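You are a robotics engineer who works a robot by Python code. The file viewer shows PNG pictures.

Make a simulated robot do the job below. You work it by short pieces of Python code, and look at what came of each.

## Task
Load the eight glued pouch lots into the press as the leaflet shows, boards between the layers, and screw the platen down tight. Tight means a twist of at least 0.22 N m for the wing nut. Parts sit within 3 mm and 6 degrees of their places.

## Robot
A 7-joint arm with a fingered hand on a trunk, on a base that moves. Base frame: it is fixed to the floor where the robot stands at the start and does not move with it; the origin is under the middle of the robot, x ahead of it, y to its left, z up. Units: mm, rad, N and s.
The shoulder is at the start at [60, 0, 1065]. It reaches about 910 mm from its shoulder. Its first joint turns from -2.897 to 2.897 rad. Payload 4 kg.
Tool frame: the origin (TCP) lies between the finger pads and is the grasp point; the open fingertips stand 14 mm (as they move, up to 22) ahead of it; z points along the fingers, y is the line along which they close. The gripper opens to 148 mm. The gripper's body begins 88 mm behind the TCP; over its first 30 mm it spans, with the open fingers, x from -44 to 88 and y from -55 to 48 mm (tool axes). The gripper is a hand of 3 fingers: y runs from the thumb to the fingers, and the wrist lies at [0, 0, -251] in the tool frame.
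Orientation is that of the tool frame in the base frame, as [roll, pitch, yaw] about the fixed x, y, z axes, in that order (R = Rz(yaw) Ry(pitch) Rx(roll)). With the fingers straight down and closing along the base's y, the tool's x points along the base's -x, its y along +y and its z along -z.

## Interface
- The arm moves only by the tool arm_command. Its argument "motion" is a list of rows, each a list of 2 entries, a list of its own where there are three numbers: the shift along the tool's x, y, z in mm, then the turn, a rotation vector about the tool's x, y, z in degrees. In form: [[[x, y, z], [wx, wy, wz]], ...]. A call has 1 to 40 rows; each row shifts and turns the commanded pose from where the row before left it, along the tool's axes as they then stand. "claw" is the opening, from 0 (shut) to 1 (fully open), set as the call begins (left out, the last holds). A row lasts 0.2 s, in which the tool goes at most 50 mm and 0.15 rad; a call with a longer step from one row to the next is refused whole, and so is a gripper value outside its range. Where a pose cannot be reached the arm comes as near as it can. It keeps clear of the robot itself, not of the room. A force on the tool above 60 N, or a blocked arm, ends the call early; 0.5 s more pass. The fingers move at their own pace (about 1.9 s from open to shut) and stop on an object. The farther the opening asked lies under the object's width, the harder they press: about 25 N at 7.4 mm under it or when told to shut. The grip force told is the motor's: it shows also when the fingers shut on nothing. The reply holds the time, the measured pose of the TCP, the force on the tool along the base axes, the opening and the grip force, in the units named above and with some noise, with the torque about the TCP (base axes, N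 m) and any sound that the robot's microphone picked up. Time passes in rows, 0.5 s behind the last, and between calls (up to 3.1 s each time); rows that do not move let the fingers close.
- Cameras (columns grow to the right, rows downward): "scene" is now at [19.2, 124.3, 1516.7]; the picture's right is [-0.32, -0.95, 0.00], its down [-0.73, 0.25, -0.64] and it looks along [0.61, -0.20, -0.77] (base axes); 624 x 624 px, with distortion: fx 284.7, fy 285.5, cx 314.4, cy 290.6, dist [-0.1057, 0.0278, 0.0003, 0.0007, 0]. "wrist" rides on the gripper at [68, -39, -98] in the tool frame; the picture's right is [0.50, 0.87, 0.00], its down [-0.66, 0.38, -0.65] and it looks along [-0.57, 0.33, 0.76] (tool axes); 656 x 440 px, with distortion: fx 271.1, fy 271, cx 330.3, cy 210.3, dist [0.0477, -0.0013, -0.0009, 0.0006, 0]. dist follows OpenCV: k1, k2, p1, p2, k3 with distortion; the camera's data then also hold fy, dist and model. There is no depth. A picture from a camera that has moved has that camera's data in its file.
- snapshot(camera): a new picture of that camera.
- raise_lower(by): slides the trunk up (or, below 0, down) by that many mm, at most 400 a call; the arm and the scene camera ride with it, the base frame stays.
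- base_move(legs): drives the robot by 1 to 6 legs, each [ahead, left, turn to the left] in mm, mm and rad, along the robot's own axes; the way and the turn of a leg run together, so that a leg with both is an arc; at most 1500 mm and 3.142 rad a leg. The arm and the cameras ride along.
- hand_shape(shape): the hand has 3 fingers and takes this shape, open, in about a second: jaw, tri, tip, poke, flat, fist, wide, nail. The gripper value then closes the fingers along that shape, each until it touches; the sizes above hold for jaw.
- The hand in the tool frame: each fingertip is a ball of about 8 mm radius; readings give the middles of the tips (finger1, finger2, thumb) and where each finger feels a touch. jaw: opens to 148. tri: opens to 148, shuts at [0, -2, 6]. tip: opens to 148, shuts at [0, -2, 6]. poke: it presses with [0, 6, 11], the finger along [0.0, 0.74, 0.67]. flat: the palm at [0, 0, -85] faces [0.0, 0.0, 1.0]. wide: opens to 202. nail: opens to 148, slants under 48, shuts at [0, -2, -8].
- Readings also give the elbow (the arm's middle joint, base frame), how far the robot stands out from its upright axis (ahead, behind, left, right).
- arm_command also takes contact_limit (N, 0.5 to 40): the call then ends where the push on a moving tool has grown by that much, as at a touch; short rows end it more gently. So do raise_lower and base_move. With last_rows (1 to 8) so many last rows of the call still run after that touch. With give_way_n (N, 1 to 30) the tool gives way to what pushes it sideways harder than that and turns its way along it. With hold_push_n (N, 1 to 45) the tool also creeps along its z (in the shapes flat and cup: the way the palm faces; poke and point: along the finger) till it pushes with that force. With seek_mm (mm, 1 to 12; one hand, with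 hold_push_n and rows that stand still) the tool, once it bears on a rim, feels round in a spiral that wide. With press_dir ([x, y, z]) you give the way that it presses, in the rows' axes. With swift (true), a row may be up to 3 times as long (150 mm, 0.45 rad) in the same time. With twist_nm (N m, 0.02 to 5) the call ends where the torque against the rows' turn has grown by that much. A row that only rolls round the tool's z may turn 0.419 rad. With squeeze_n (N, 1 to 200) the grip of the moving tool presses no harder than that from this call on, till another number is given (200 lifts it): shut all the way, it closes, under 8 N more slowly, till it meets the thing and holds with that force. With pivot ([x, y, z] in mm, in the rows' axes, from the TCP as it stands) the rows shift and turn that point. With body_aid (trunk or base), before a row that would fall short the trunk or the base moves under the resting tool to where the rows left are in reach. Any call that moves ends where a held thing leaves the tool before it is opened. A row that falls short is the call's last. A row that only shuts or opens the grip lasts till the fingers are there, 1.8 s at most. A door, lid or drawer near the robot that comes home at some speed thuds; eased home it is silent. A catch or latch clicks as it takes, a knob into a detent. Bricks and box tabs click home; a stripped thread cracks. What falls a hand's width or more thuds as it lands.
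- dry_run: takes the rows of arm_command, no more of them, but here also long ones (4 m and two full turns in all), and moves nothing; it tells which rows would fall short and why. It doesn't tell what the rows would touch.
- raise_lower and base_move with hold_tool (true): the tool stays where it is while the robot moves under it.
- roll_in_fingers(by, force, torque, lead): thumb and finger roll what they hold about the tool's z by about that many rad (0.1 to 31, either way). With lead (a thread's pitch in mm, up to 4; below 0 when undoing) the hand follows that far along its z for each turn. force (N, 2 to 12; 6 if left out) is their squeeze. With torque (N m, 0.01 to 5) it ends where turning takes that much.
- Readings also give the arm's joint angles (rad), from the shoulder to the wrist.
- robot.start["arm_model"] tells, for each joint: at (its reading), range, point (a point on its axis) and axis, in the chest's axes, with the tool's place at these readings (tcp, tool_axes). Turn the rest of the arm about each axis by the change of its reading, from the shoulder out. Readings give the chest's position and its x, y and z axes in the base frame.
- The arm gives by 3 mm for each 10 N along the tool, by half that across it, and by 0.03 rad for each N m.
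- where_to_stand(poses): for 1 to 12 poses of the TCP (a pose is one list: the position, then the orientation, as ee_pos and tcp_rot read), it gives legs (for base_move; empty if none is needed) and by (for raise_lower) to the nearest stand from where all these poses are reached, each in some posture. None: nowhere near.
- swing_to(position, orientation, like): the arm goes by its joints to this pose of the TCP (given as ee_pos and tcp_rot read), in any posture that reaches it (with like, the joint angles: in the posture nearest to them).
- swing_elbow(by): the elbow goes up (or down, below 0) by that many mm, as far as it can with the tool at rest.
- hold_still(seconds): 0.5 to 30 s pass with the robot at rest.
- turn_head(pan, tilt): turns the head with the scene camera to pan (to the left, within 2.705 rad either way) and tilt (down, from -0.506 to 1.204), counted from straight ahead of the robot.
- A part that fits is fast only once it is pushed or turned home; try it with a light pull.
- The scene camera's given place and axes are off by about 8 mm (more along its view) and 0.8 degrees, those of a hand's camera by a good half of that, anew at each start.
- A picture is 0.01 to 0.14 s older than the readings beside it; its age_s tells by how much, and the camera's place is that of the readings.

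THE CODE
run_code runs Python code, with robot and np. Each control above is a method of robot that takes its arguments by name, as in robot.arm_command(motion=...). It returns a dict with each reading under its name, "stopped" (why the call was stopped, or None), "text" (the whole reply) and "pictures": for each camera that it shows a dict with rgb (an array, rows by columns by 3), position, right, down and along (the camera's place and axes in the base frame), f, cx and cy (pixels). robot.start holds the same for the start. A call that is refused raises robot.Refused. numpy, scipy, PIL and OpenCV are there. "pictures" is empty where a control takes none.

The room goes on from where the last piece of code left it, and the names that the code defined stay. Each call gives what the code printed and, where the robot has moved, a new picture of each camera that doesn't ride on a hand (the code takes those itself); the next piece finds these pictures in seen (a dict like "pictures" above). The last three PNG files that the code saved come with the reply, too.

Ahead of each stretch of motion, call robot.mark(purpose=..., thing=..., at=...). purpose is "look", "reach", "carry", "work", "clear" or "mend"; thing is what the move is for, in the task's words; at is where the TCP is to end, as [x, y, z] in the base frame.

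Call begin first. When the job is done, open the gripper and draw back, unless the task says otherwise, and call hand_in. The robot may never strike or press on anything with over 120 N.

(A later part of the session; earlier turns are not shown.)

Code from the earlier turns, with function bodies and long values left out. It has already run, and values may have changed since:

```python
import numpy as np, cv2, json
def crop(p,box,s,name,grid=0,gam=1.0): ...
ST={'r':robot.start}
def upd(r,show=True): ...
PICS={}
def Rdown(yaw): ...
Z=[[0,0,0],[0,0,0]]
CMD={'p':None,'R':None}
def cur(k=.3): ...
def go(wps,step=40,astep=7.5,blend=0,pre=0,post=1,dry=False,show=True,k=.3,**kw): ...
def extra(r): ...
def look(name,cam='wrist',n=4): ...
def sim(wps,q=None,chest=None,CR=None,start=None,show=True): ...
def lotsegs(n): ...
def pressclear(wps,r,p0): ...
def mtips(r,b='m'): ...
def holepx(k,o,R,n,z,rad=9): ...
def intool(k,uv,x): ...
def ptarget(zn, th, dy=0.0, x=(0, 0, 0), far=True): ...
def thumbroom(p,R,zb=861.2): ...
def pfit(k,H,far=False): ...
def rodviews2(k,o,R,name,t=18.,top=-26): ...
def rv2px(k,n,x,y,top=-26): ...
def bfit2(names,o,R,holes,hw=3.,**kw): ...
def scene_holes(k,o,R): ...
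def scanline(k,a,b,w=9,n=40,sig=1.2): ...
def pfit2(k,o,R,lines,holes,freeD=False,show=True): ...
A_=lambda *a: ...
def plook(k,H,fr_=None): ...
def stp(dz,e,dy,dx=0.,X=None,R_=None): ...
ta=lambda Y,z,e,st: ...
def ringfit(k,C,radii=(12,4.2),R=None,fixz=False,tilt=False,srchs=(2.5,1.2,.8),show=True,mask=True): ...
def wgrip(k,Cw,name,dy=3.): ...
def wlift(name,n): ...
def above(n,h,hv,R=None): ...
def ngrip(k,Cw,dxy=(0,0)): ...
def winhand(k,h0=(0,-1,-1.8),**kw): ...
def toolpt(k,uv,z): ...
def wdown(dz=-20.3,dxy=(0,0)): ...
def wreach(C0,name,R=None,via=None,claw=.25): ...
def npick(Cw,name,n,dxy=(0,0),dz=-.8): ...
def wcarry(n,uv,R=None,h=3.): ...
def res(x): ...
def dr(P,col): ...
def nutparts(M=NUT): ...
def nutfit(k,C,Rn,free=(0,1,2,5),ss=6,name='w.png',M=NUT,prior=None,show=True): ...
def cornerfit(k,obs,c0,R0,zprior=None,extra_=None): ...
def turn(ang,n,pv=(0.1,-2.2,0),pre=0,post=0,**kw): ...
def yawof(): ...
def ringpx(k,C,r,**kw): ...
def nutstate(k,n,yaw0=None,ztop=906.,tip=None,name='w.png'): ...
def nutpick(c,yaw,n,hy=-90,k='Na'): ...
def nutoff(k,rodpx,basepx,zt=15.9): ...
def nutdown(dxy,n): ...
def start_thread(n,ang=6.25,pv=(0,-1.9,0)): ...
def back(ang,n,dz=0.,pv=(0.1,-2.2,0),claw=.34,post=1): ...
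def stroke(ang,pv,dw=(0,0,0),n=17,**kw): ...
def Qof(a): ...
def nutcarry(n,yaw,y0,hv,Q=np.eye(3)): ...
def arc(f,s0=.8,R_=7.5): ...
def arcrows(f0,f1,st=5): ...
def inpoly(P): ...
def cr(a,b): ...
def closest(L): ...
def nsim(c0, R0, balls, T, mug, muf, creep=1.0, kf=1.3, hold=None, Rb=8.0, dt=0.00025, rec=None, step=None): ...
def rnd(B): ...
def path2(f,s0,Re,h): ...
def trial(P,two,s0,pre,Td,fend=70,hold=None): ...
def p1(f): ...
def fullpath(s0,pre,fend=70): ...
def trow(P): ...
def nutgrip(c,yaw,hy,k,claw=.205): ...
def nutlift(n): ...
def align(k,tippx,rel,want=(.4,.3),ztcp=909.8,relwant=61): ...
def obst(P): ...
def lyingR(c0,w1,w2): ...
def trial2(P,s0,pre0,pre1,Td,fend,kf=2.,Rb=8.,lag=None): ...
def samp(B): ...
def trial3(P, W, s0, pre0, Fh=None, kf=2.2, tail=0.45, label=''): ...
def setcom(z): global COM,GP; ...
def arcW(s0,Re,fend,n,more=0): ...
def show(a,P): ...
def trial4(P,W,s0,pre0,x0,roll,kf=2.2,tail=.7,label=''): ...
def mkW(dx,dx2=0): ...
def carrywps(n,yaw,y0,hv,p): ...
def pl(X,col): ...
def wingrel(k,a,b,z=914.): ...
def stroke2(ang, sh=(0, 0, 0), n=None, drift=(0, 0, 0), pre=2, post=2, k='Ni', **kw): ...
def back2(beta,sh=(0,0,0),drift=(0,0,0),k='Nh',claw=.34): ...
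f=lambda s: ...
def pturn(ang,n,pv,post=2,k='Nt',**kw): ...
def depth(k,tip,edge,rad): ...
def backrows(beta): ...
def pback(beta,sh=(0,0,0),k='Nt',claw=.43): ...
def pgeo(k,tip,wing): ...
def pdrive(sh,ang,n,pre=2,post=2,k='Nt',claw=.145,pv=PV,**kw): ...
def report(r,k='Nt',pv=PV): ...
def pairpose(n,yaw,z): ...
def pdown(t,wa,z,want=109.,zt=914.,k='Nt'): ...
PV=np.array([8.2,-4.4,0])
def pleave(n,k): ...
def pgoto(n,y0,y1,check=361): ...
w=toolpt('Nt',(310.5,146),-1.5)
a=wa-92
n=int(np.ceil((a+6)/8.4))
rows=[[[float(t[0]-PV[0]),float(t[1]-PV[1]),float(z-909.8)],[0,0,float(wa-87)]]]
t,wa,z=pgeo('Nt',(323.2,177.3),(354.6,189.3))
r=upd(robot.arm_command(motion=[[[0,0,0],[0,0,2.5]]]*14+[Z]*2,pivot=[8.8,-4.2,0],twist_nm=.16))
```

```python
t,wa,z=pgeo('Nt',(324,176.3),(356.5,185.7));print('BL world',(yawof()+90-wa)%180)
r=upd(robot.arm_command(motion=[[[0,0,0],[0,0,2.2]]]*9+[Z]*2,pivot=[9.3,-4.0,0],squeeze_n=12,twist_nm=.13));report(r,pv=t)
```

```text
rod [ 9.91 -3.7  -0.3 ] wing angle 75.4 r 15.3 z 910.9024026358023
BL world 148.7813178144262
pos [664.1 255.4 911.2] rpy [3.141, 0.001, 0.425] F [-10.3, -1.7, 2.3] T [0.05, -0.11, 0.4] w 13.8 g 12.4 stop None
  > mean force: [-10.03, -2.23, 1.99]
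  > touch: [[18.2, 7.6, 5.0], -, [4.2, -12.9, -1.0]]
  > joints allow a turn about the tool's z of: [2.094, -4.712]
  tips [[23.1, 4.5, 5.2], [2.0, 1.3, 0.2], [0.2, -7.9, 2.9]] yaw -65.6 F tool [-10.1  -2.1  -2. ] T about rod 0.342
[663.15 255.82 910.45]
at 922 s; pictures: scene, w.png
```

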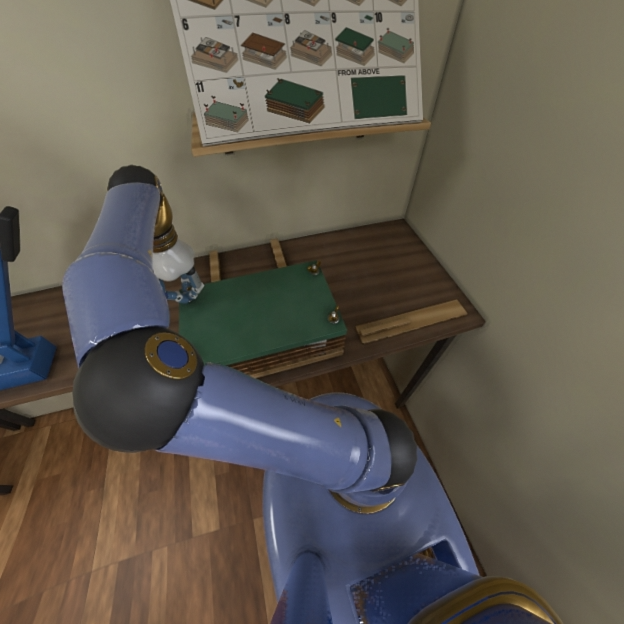

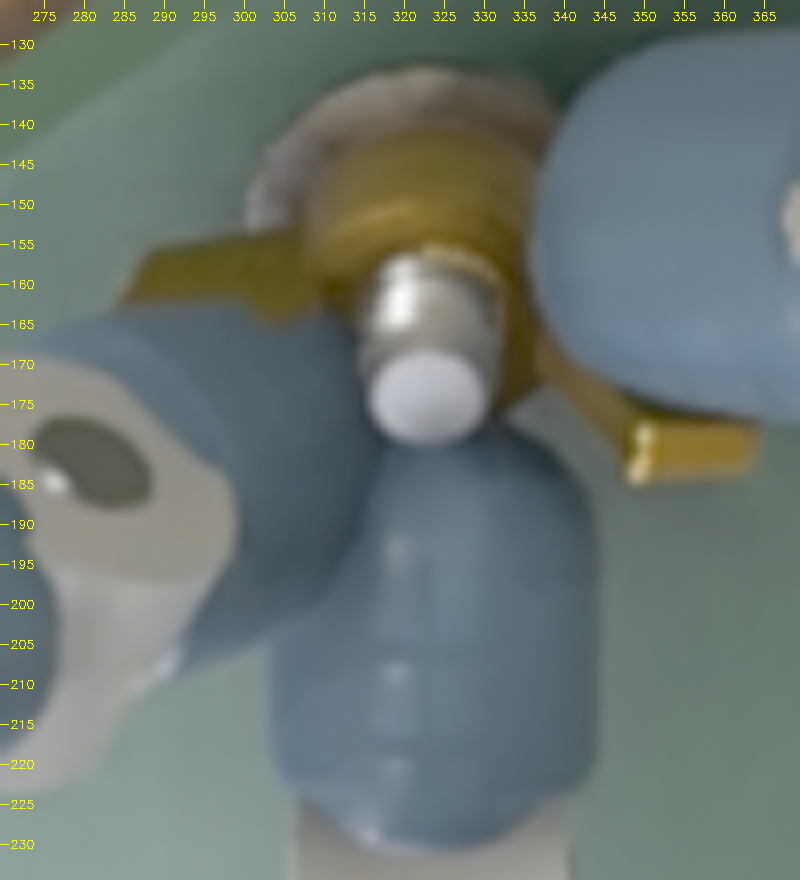

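```python
t,wa,z=pgeo('Nt',(323,174.2),(356.5,180.7));print('BL world',(yawof()+90-wa)%180)
def pleave(n,k):
    robot.mark(purpose='clear',thing='wing nut',at=[*np.round(ST['r']['ee_pos'][:2],1).tolist(),934])
    dz=934.5-ST['r']['ee_pos'][2]
    r=upd(robot.arm_command(motion=[[[-1.5,0,0],[0,0,-8.]],[[0,0,0],[0,0,-8.]],[[0,0,-3],[0,0,-7.]],[[0,0,-(dz-3)/2],[0,0,0.]],[[0,0,-(dz-3)/2],[0,0,0.]]],pivot=[9,-4.4,0],claw=.28));CMD['p']=None;extra(r);print(r['fingertips'],yawof())
    look(k,n=10);crop(PICS[k],(270,105,370,215),8,'a.png',5,gam=.6);print(PICS[k]['tcp'])
pleave('BL','BL1')
pgoto('FL',yawof(),50.,check=181)
```

```text
rod [10.73 -4.65 -0.37] wing angle 69.2 r 15.2 z 910.8257521071262
BL world 135.1862089769354
pos [668.6 254.5 933.5] rpy [-3.139, -0.001, 0.821] F [0.4, -0.3, 0.3] T [0.01, -0.03, 0.01] w 41.9 g 0.0 stop None
  > joints allow a turn about the tool's z of: [2.443, -4.189]
[[28.1, 15.3, 6.2], [-24.0, 13.6, 5.6], [0.3, -27.8, 5.6]] -43.0
[667.79 255.02 933.81]
[605. 260. 940.] clear 72 ledge err 0.1 q [-1.59  0.42 -1.23  1.63  0.4   1.38  0.25] elbow [ 301.  149. 1218.]
[543. 266. 934.] clear 90 rods err 0.1 q [-1.79  0.16 -1.13  1.8   0.15  1.28 -0.25] elbow [ 286.   75. 1245.]
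[543. 266. 911.] clear 67 rods err 0.3 q [-1.77  0.19 -1.12  1.86  0.18  1.21 -0.28] elbow [ 285.   84. 1243.]
[537. 259. 911.] clear 67 rods err 0.0 q [-1.98  0.23 -1.37  1.89  0.24  1.22  0.7 ] elbow [ 268.   93. 1241.]
[528. 261. 911.] clear 67 rods err 0.1 q [-2.09  0.47 -1.64  1.91  0.49  1.3   1.52] elbow [ 227.  150. 1216.]
[525. 270. 911.] clear 67 rods err 0.1 q [-2.02  0.76 -1.78  1.89  0.74  1.48  2.35] elbow [ 203.  220. 1164.]
pos [542.9 264.5 932.5] rpy [3.137, 0.001, 2.442] F [0.1, 0.0, -0.5] T [0.0, 0.01, 0.0] w 41.1 g 0.0 stop None
  true [542.75 264.78 932.77] err [-0.13 -1.14 -1.73] [ 0.01 -0.2   0.03] rows 13
  > joints allow a turn about the tool's z of: [4.189, -2.793]
[542.75 264.78 932.77] [-1.784, 0.148, -1.117, 1.812, 0.14, 1.264, -0.243]
at 926 s; pictures: scene, a.png, w.png
```

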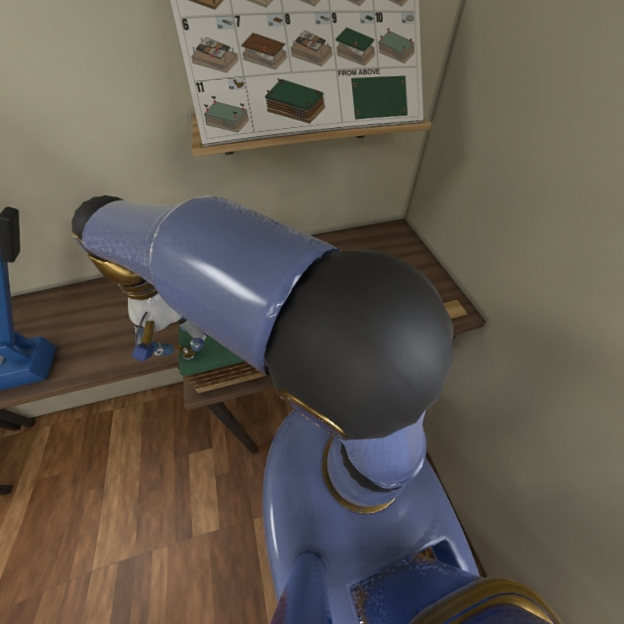

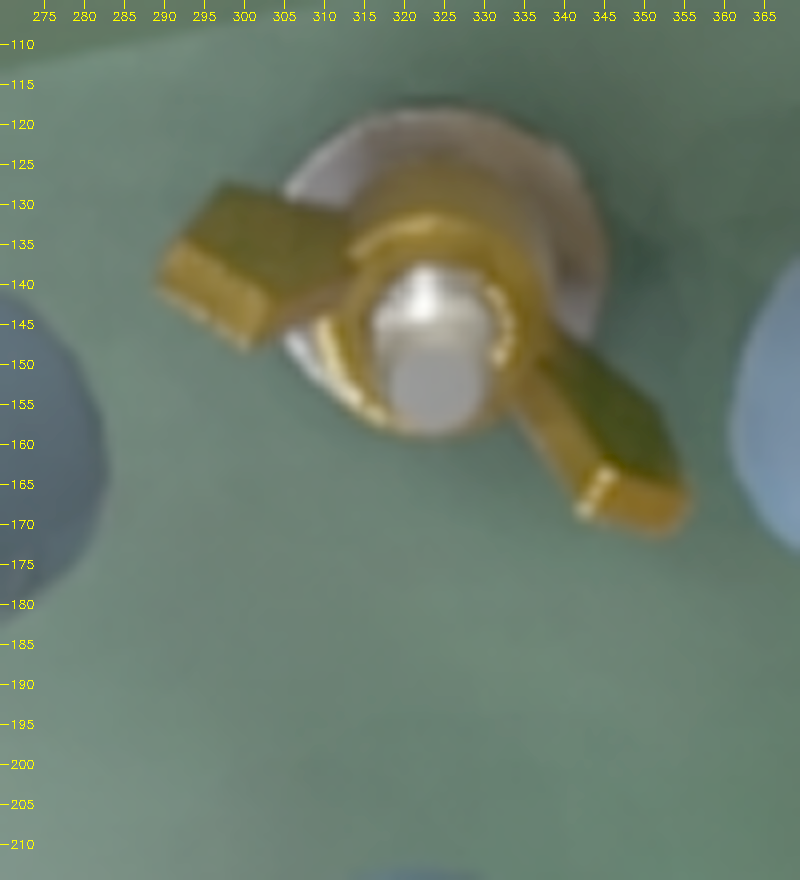

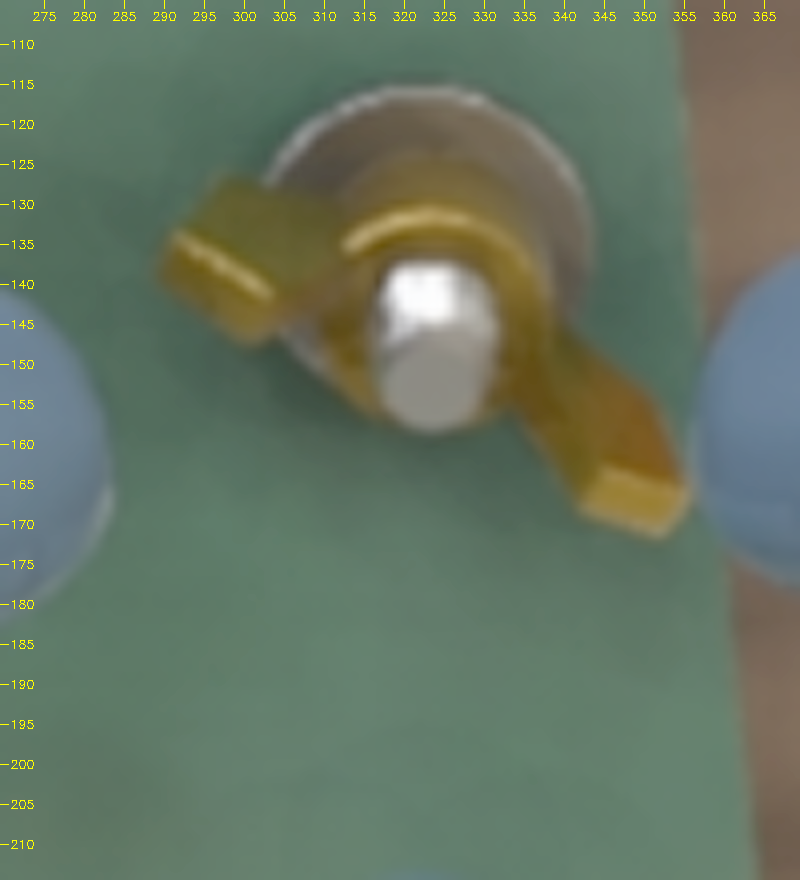

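```python
t,wa,z=pgeo('BL1',(324,153),(349,167));print('BL world',(-43+90-wa)%180,depth('BL1',(324,153),131.6,7.7))
t,wa,z=pgeo('Nt',(323.3,153),(349,167));print('FL world',(yawof()+90-wa)%180,depth('Nt',(323.3,153),131,7.7),depth('Nt',(323.3,153),115.2,12))
r=pdown(t,wa,z,want=88.,zt=910.2)
```

```text
rod [ 8.9  -3.54 22.46] wing angle 89.5 r 15.0 z 933.6551943024177
BL world 137.49101341847825 8.45
rod [ 9.23 -4.11 21.44] wing angle 88.8 r 15.2 z 932.6373634564395
FL world 51.07220352653542 8.85 18.55
pos [543.8 265.4 911.3] rpy [3.141, 0.003, 2.425] F [0.1, -0.1, 0.3] T [0.01, -0.02, 0.03] w 41.1 g 0.0 stop None
  > joints allow a turn about the tool's z of: [4.189, -2.793]
[[25.2, 13.4, 5.3], [-25.1, 15.5, 6.2], [0.3, -27.8, 5.6]] None 48.9
[542.29 265.54 911.24]
at 927 s; pictures: scene, w.png
```

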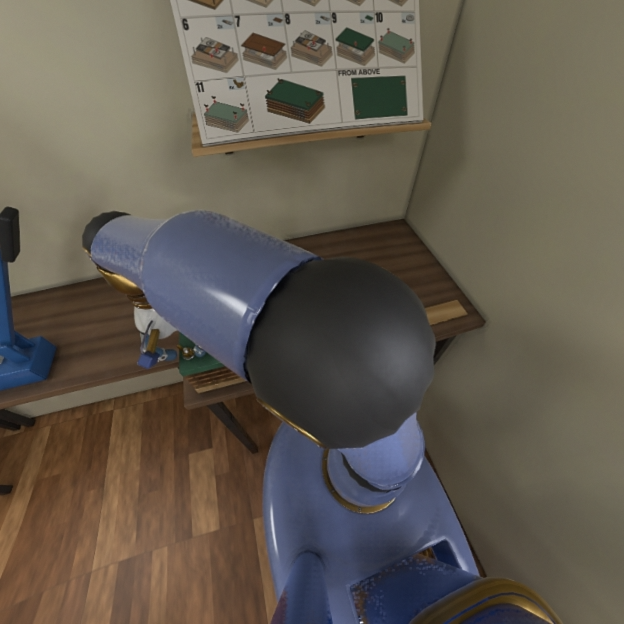

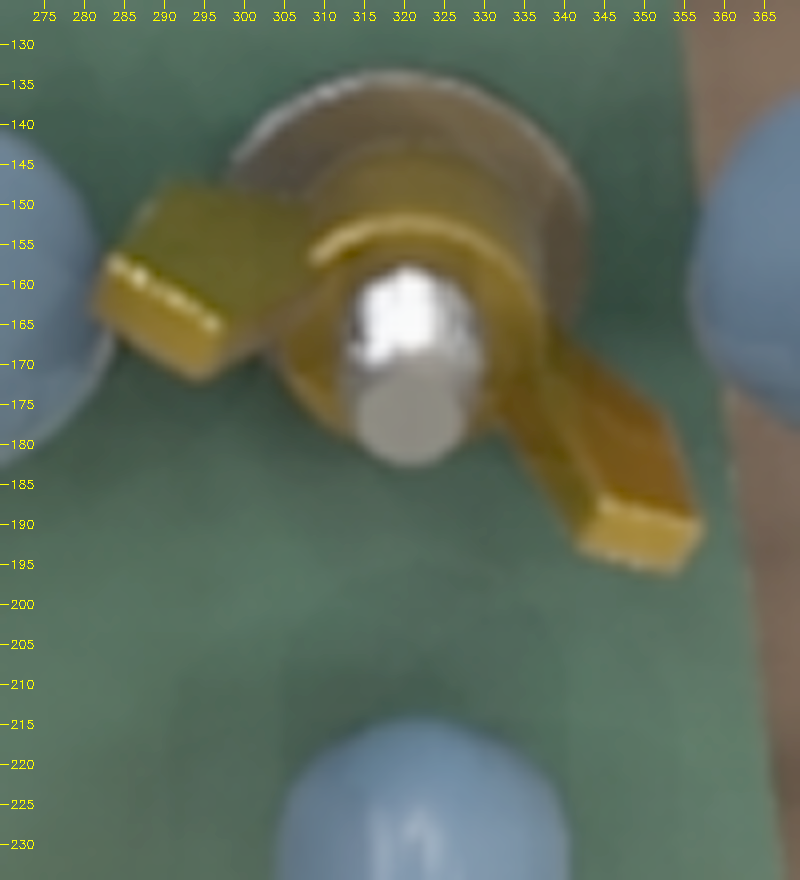

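```python
t,wa,z=pgeo('Nt',(320.7,177),(349.6,191.3));print('FL world',(yawof()+90-wa)%180)
robot.mark(purpose='work',thing='wing nut',at=pairpose('FL',30,910)[0].round(1).tolist())
rows=[[[float(t[0]-PV[0]),float(t[1]-PV[1]),float(z-910)],[0,0,float(wa-87)]],Z]+[[[0,0,0],[0,0,1.8]]]*9+[Z]*2
r=upd(robot.arm_command(motion=rows,pivot=PV.tolist(),claw=0,squeeze_n=11,twist_nm=.38));report(r,pv=[9.5,-4,0])
```

```text
rod [ 8.62 -4.71  0.07] wing angle 87.4 r 14.9 z 911.2714880623287
FL world 51.4762105910209
pos [540.7 260.4 909.4] rpy [3.142, 0.002, 2.156] F [-0.1, -2.6, 0.8] T [0.1, 0.03, 0.33] w 11.7 g 11.1 stop stopped in row 13: the torque grew by the amount asked; the commanded pose is now the measured one
  > mean force: [0.72, -5.99, 1.1]
  > touch: [[17.0, 10.3, 5.7], [4.0, -1.5, 6.2], [5.5, -12.0, 0.5]]
  > joints allow a turn about the tool's z of: [3.84, -3.142]
  > stopped in row 13: the torque grew by the amount asked; the commanded pose is now the measured one
  tips [[22.4, 9.5, 5.7], [0.5, 1.1, 2.2], [-0.2, -8.7, 4.4]] yaw 33.5 F tool [-5.4 -2.7 -1.1] T about rod 0.283
[541.33 261.21 909.62]
at 931 s; pictures: scene, w.png
```

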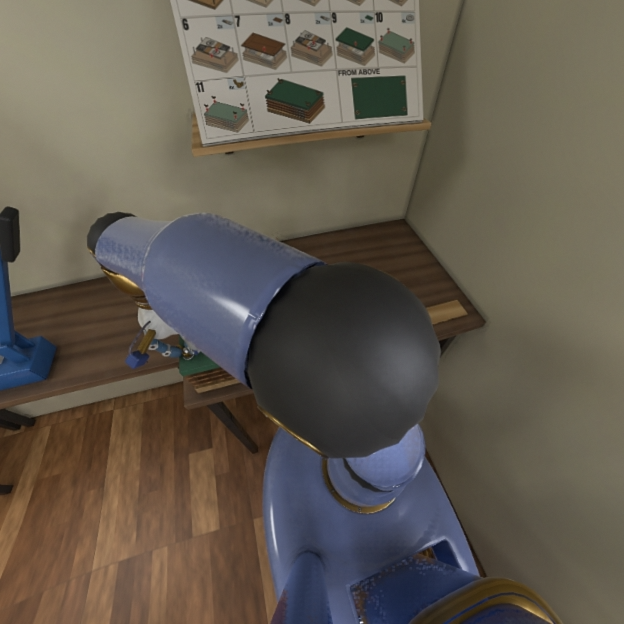

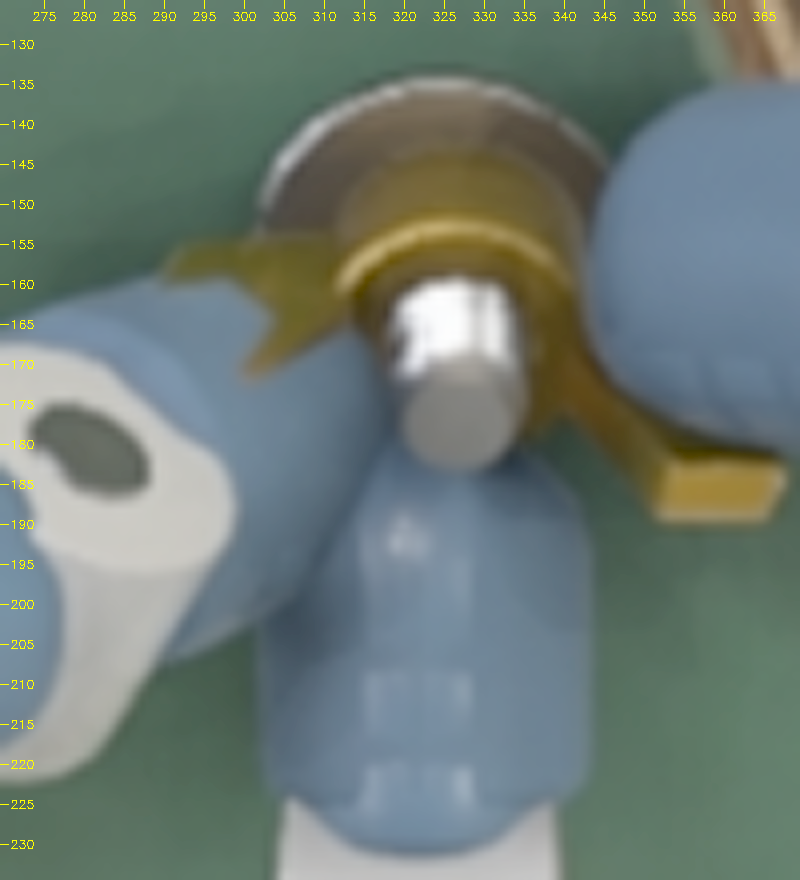

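```python
t,wa,z=pgeo('Nt',(327,177.5),(359.6,185.8));print('FL world',(yawof()+90-wa)%180)
pleave('FL','FL2')
p,R=cur(0);P1,R1=pairpose('BR',109,934.5);y0=yawof()
wps=[((p+P1)/2+[0,0,6],Rdown((y0+109)/2)),(P1,R1)]
q=sim(wps+[pairpose('BR',109-a,910) for a in range(0,241,40)])
```

```text
rod [10.84 -2.65 -1.69] wing angle 73.1 r 15.0 z 909.5107199600163
FL world 50.35747575439498
pos [545.7 264.8 936.4] rpy [-3.141, 0.001, 2.545] F [-0.5, 0.1, 0.3] T [0.01, -0.02, 0.02] w 40.5 g 0.1 stop None
  > joints allow a turn about the tool's z of: [4.189, -2.618]
[[25.3, 15.5, 5.9], [-25.7, 14.0, 5.5], [-1.1, -29.4, 6.3]] 55.8
[545.21 263.73 936.51]
[607. 120. 942.] clear 81 ledge err 0.3 q [-1.55  0.02 -1.22  1.86  0.02  1.28 -1.12] elbow [ 303.   19. 1251.]
[670. -24. 934.] clear 15 ledge err 0.3 q [-0.92  0.29 -1.18  1.73  0.27  1.31 -2.22] elbow [ 361.   67. 1234.]
[670. -24. 910.] clear 15 ledge err 0.3 q [-0.91  0.31 -1.17  1.79  0.3   1.24 -2.24] elbow [ 366.   72. 1231.]
[673. -30. 910.] clear 13 ledge err 0.0 q [-0.97  0.42 -1.33  1.77  0.42  1.29 -1.67] elbow [ 380.  100. 1219.]
[671. -36. 910.] clear 13 ledge err 0.1 q [-1.    0.55 -1.49  1.78  0.56  1.35 -1.11] elbow [ 395.  132. 1200.]
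[666. -40. 910.] clear 14 ledge err 0.1 q [-1.02  0.7  -1.64  1.79  0.7   1.44 -0.56] elbow [ 413.  164. 1174.]
[660. -39. 910.] clear 20 ledge err 0.0 q [-1.01  0.85 -1.77  1.82  0.83  1.55  0.01] elbow [ 432.  192. 1142.]
[655. -35. 910.] clear 26 ledge err 0.0 q [-0.98  1.   -1.88  1.84  0.94  1.67  0.61] elbow [ 451.  213. 1106.]
[654. -29. 910.] clear 30 ledge err 0.0 q [-0.95  1.14 -1.97  1.84  1.03  1.8   1.24] elbow [ 471.  224. 1070.]
at 932 s; pictures: scene, a.png
```

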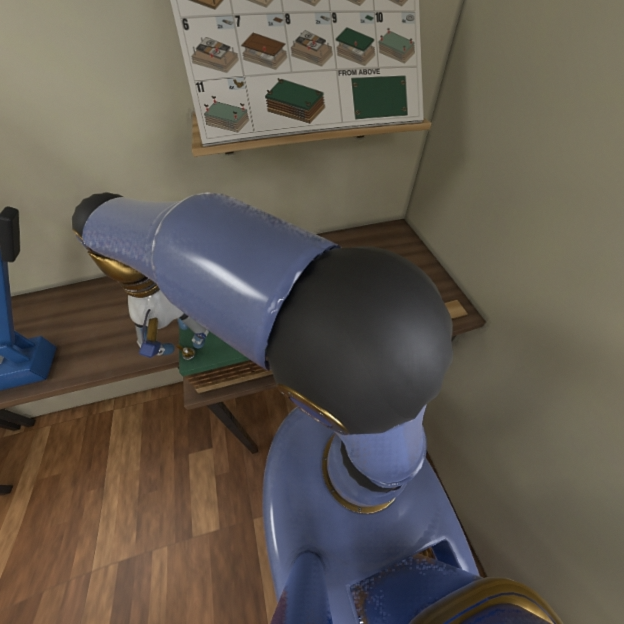

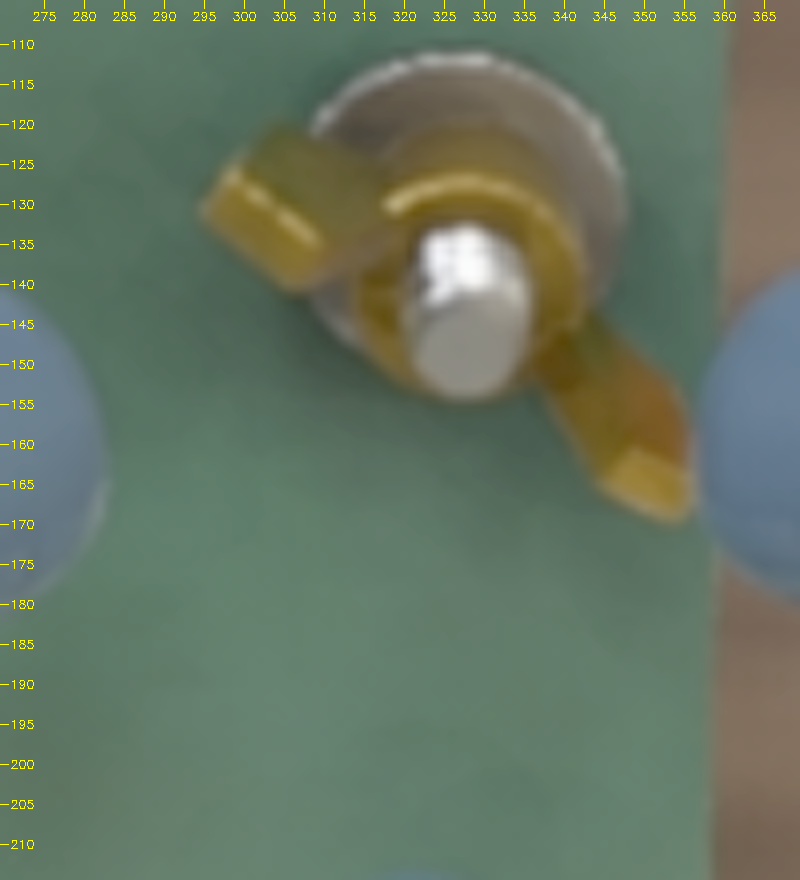

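```python
robot.mark(purpose='reach',thing='wing nut',at=pairpose('BR',109,910)[0].round(1).tolist())
wps=[((p+P1)/2+[-4,0,4],Rdown((y0+109)/2)),(P1+[-9,16,1],Rdown(106)),(P1+[-1,0,0],R1,18)]
r=go(wps,step=36,astep=8.4,blend=1,k=0,post=1)
look('Nt',n=10);crop(PICS['Nt'],(270,105,370,215),8,'w.png',5,gam=.6);print(PICS['Nt']['tcp'],r['joint angles'])
```

```text
pos [667.6 -23.7 935.4] rpy [-3.138, -0.004, -2.802] F [0.0, -0.7, -0.8] T [-0.02, -0.02, 0.0] w 40.3 g 0.0 stop None
  true [668.44 -23.28 935.74] err [-0.18  0.59  1.24] [-0.16  0.21  0.33] rows 11
  > joints allow a turn about the tool's z of: [5.934, -0.873]
[668.44 -23.28 935.74] [-0.929, 0.283, -1.182, 1.728, 0.265, 1.316, -2.217]
at 935 s; pictures: scene, w.png
```

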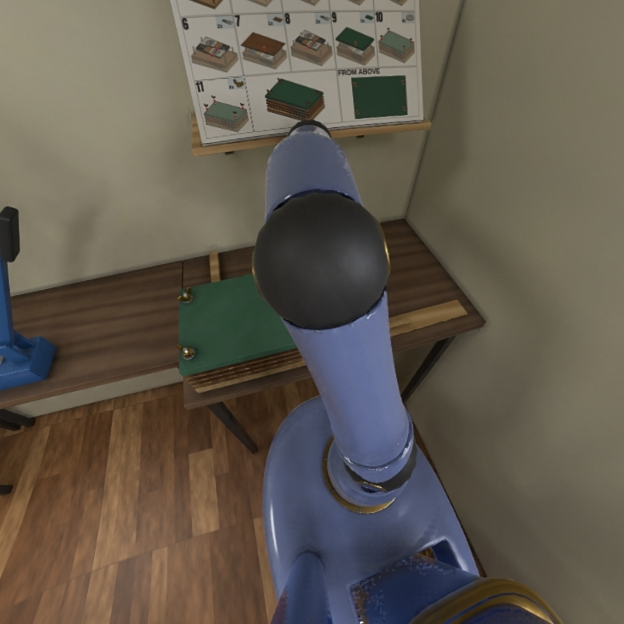

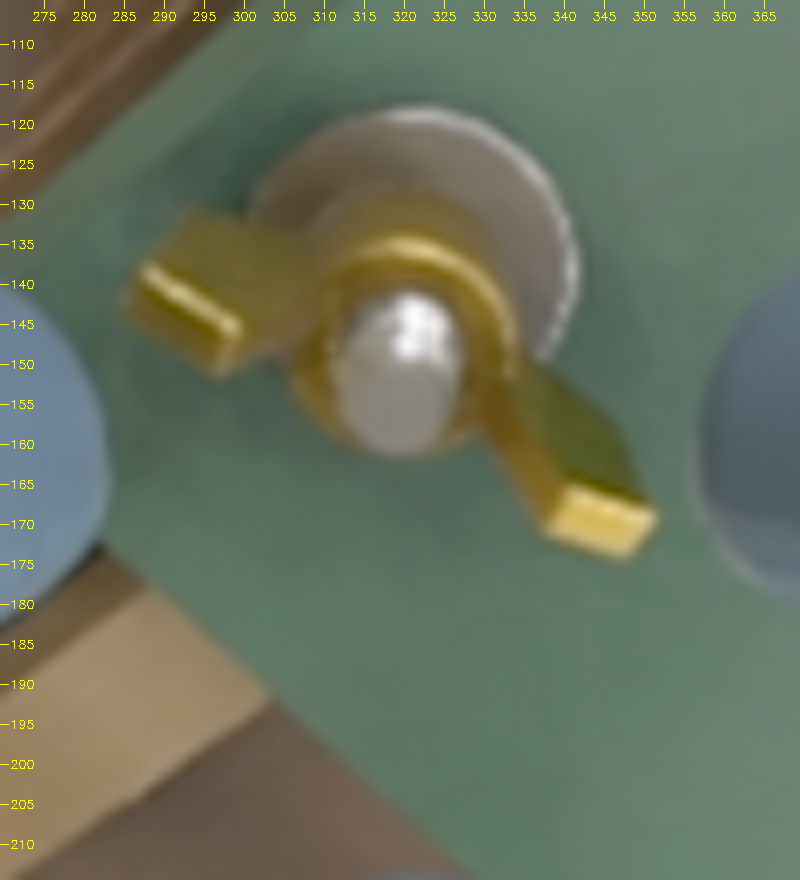

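```python
t,wa,z=pgeo('Nt',(319,156),(344.5,169.8));print('BR world',(yawof()+90-wa)%180,depth('Nt',(319,156),134.6,7.7),depth('Nt',(319,156),118,12),'before',depth('BR1',(324.4,153.2),114.4,12))
r=pdown(t,wa,z,want=88.,zt=910.)
```

```text
rod [ 5.1  -4.5  24.37] wing angle 89.0 r 15.5 z 935.5720503141561
BR world 110.53464955221136 9.05 20.6 before 21.1
pos [670.4 -22.4 908.7] rpy [-3.138, -0.005, -2.821] F [-0.6, -0.1, 0.5] T [-0.02, -0.01, 0.01] w 40.3 g 0.0 stop None
  > joints allow a turn about the tool's z of: [5.934, -0.873]
[[25.3, 15.5, 5.9], [-25.7, 14.0, 5.5], [-1.1, -29.4, 6.3]] None 108.4
[672.18 -21.32 907.6 ]
at 936 s; pictures: scene, w.png
```

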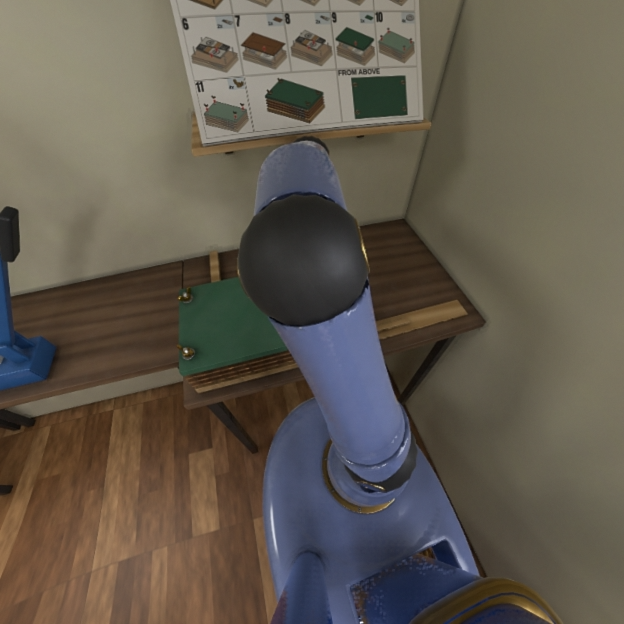

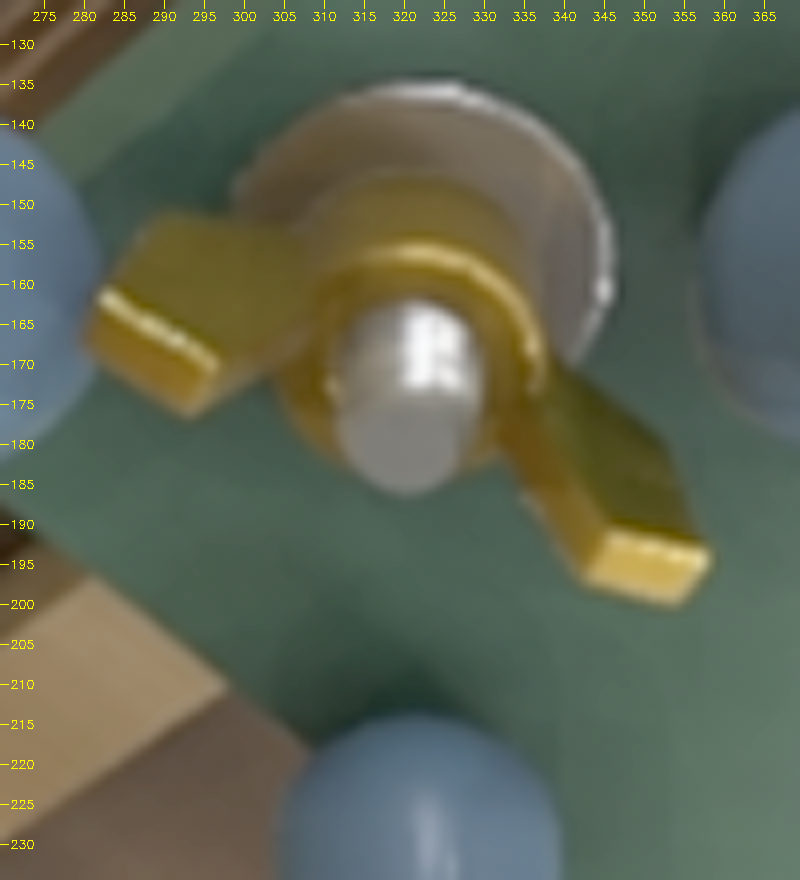

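```python
t,wa,z=pgeo('Nt',(320.2,180.6),(350,195.6));print('BR world',(yawof()+90-wa)%180)
robot.mark(purpose='work',thing='wing nut',at=pairpose('BR',90,910)[0].round(1).tolist())
rows=[[[float(t[0]-PV[0]),float(t[1]-PV[1]),float(z-909.4)],[0,0,float(wa-87)]],Z]+[[[0,0,0],[0,0,1.8]]]*11+[Z]*2
r=upd(robot.arm_command(motion=rows,pivot=PV.tolist(),claw=0,squeeze_n=11,twist_nm=.4));report(r,pv=[9.5,-4,0])
```

```text
rod [ 8.73 -4.92 -3.05] wing angle 88.1 r 15.2 z 908.1507705134519
BR world 110.2556168829224
pos [671.8 -28.1 908.4] rpy [-3.136, -0.001, 3.101] F [0.9, -6.9, 0.3] T [0.01, -0.01, 0.3] w 22.5 g 11.3 stop None
  > mean force: [1.69, -5.85, 0.46]
  > touch: [[15.4, 10.9, 5.0], [0.8, 0.8, 5.2], [1.9, -17.7, 4.5]]
  > joints allow a turn about the tool's z of: [5.585, -1.222]
  tips [[20.9, 8.0, 4.9], [-4.8, 2.5, 4.4], [0.1, -23.1, 5.8]] yaw 87.7 F tool [-1.9 -5.8 -0.4] T about rod 0.237
[672.95 -28.16 909.45]
at 940 s; pictures: scene, w.png
```

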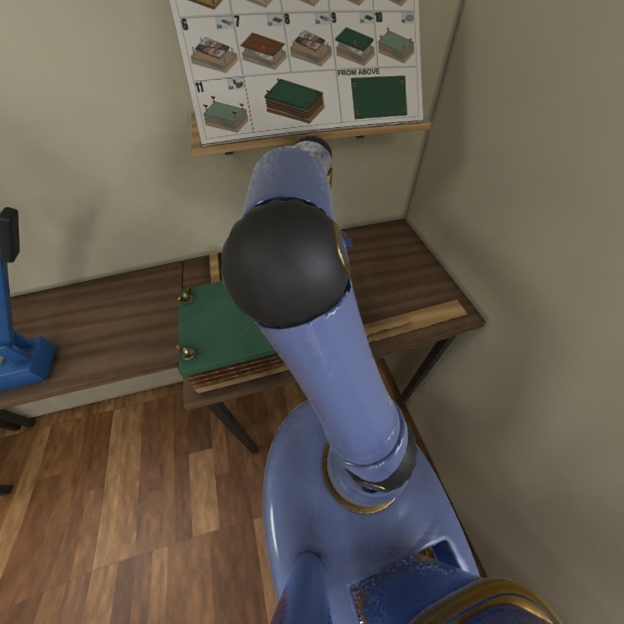

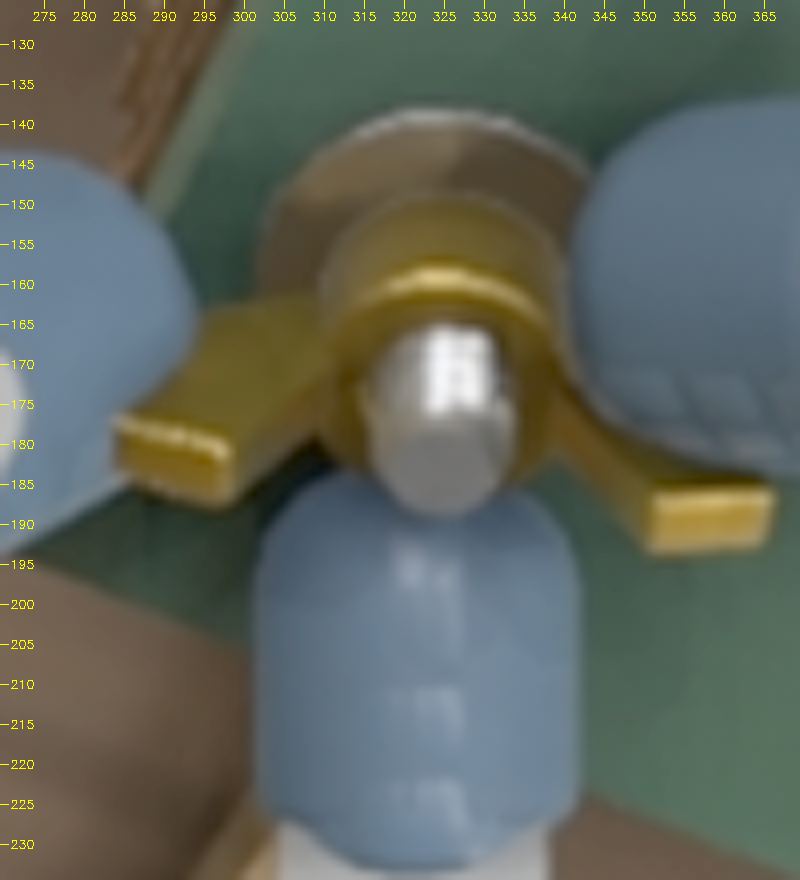

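```python
t,wa,z=pgeo('Nt',(324.5,183.3),(358.3,189.6));print('BR world',(yawof()+90-wa)%180)
r=upd(robot.arm_command(motion=[[[0,0,0],[0,0,-7.]],[[-.4,0,-.3],[0,0,-7.]],[[-.5,0,-.3],[0,0,-7.]],Z],pivot=PV.tolist(),claw=.26));report(r,pv=PV)
```

```text
rod [ 7.89 -2.3  -2.28] wing angle 68.8 r 15.4 z 908.9231379422661
BR world 108.89867321654222
pos [671.7 -22.8 910.7] rpy [-3.138, -0.003, -2.82] F [0.3, 0.3, 0.3] T [0.0, 0.02, 0.02] w 40.7 g 0.0 stop None
  > joints allow a turn about the tool's z of: [5.934, -0.873]
  tips [[23.5, 13.4, 6.0], [-22.0, 12.7, 5.0], [0.1, -28.5, 5.4]] yaw 108.4 F tool [-0.4  0.2 -0.3] T about rod 0.020
[671.47 -23.58 909.2 ]
at 941 s; pictures: scene, w.png
```

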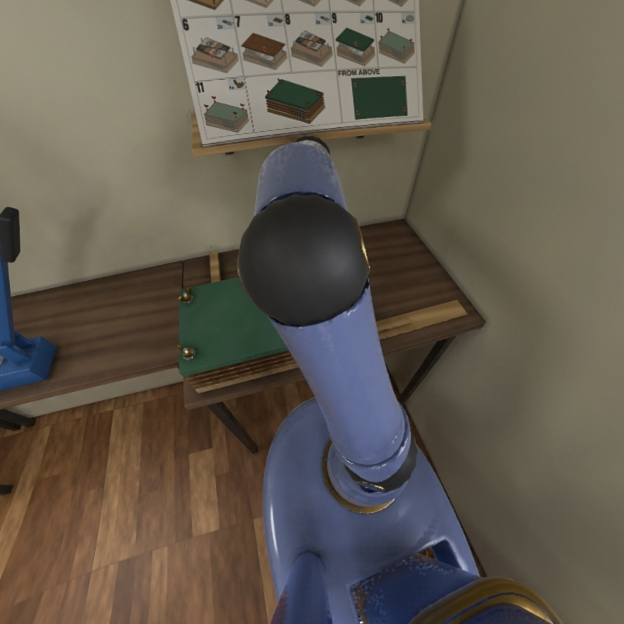

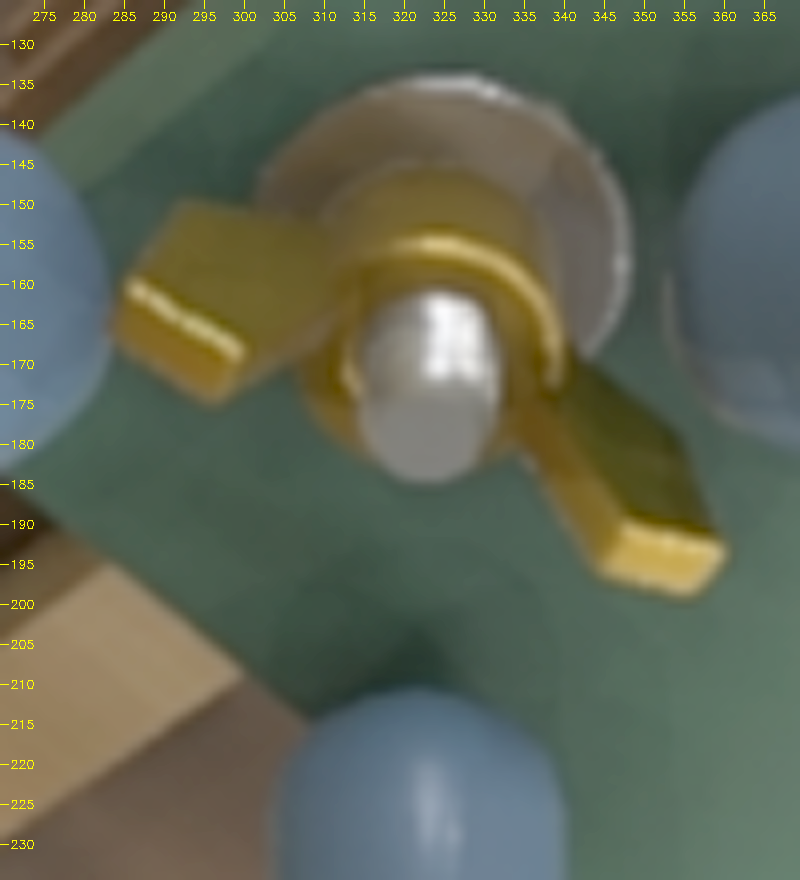

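```python
t,wa,z=pgeo('Nt',(323,179),(352.3,194.3));print('BR world',(yawof()+90-wa)%180)
r=upd(robot.arm_command(motion=[[[float(t[0]-9.4),float(t[1]+4.2),0],[0,0,-1.5]]],pivot=PV.tolist()))
rows=[Z]*2+[[[.25,0,0],[0,0,2.2]]]*4+[[[0,0,0],[0,0,2.2]]]*12+[Z]*2
r=upd(robot.arm_command(motion=rows,pivot=[9,-4.2,0],claw=0,squeeze_n=12,twist_nm=.43));report(r,pv=[10,-4,0])
```

```text
rod [ 8.99 -3.69 -1.25] wing angle 89.0 r 15.3 z 909.949230613676
BR world 109.37310816827906
pos [671.6 -21.3 910. ] rpy [-3.136, -0.003, -2.794] F [0.7, 0.7, 0.1] T [-0.01, 0.01, -0.01] w 39.5 g 0.0 stop None
pos [676.5 -28.8 910.4] rpy [-3.139, 0.009, 2.88] F [5.3, -1.8, 0.8] T [-0.02, -0.13, 0.21] w 10.1 g 12.5 stop None
  > mean force: [6.45, -1.28, 0.23]
  > touch: [[21.1, 5.4, 5.1], -, [4.0, -4.9, 8.5]]
  > joints allow a turn about the tool's z of: [5.411, -1.396]
  tips [[25.6, 2.3, 4.8], [4.3, 3.0, 0.3], [0.0, -4.0, 3.5]] yaw 75.0 F tool [-6.6  0.4 -0.2] T about rod 0.188
[676.73 -27.68 910.48]
at 951 s; pictures: scene, w.png
```

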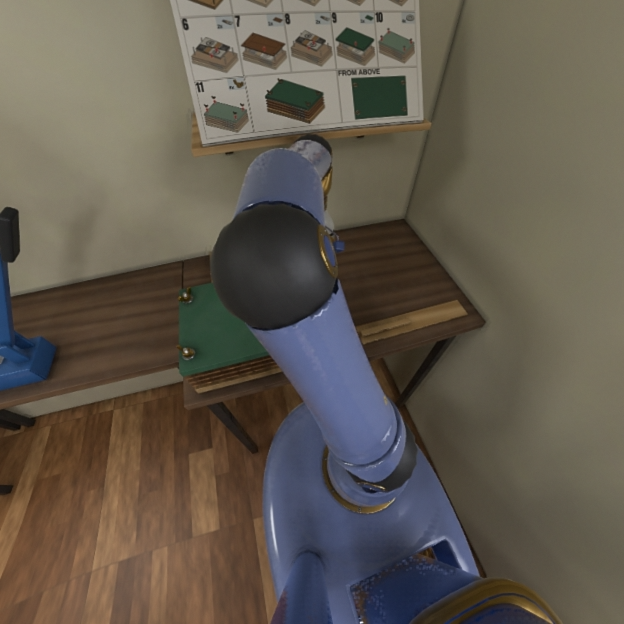

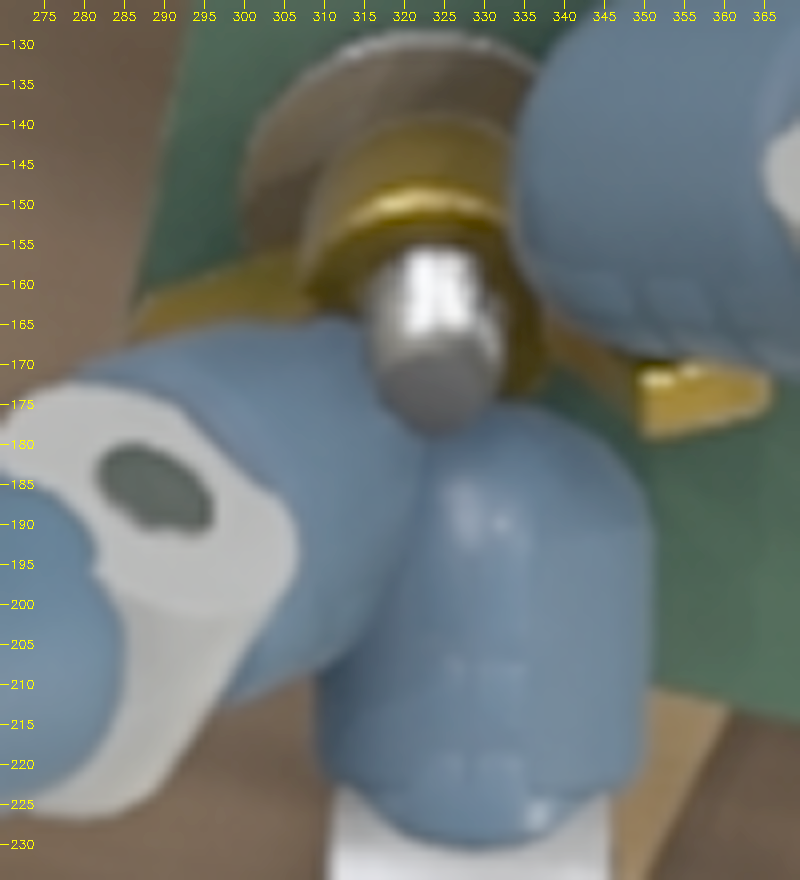

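```python
t,wa,z=pgeo('Nt',(324,173),(357.5,174.3));print('BR world',(yawof()+90-wa)%180)
robot.mark(purpose='clear',thing='wing nut',at=[671,-23,934])
r=upd(robot.arm_command(motion=[[[-1.,0,0],[0,0,-8.]],[[0,0,-.5],[0,0,-8.]],[[0,0,-2],[0,0,-8.]],[[0,0,-10],[0,0,-6.]],[[0,0,-11],[0,0,0.]]],pivot=[9.5,-4.2,0],claw=.28));CMD['p']=None;extra(r);print(r['fingertips'],yawof())
look('BR2',n=10);crop(PICS['BR2'],(270,105,370,215),8,'a.png',5,gam=.6);print(PICS['BR2']['tcp'])
pgoto('FR',yawof(),140.,check=301)
```

```text
rod [11.73 -4.68 -0.76] wing angle 58.7 r 14.7 z 910.4398582740155
BR world 106.33730024752171
pos [673.8 -23.9 934.1] rpy [-3.135, 0.002, -2.887] F [0.2, -0.1, -0.7] T [0.0, 0.01, -0.01] w 42.2 g 0.0 stop None
  > joints allow a turn about the tool's z of: [5.76, -0.873]
[[25.5, 13.2, 6.1], [-25.2, 14.5, 6.4], [-0.1, -28.3, 6.6]] 104.6
[672.75 -23.76 933.35]
[599. -20. 940.] clear 22 ledge err 0.0 q [-1.22 -0.21 -1.13  1.95 -0.2   1.29 -1.97] elbow [ 282.  -64. 1247.]
[526. -17. 934.] clear 90 rods err 0.0 q [-1.12 -0.53 -0.82  2.17 -0.39  1.37 -1.99] elbow [ 229. -147. 1217.]
[526. -17. 911.] clear 67 rods err 0.3 q [-1.13 -0.52 -0.86  2.23 -0.4   1.29 -1.99] elbow [ 232. -145. 1218.]
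[533. -23. 911.] clear 67 rods err 0.0 q [-0.84 -0.37 -0.72  2.21 -0.26  1.22 -1.16] elbow [ 223.  -89. 1238.]
[531. -32. 911.] clear 67 rods err 0.0 q [-0.58 -0.32 -0.56  2.21 -0.18  1.2  -0.24] elbow [ 217.  -59. 1244.]
[522. -35. 911.] clear 67 rods err 0.0 q [-0.36 -0.31 -0.39  2.24 -0.13  1.2   0.73] elbow [ 207.  -39. 1245.]
[515. -29. 911.] clear 67 rods err 0.0 q [-0.16 -0.32 -0.21  2.25 -0.07  1.2   1.72] elbow [ 200.  -19. 1245.]
[517. -20. 911.] clear 67 rods err 0.0 q [ 0.03 -0.31 -0.04  2.25 -0.01  1.19  2.73] elbow [ 203.    0. 1246.]
pos [526.8 -16.3 937.5] rpy [3.141, 0.004, -2.268] F [0.4, -0.5, -0.1] T [0.0, -0.01, -0.01] w 42.1 g 0.2 stop None
  true [527.08 -16.57 936.79] err [1.43 0.27 2.29] [ 0.18 -0.15  0.12] rows 7
  > joints allow a turn about the tool's z of: [5.585, -1.745]
[527.08 -16.57 936.79] [-1.121, -0.527, -0.831, 2.161, -0.386, 1.367, -2.002]
at 954 s; pictures: scene, a.png, w.png
```

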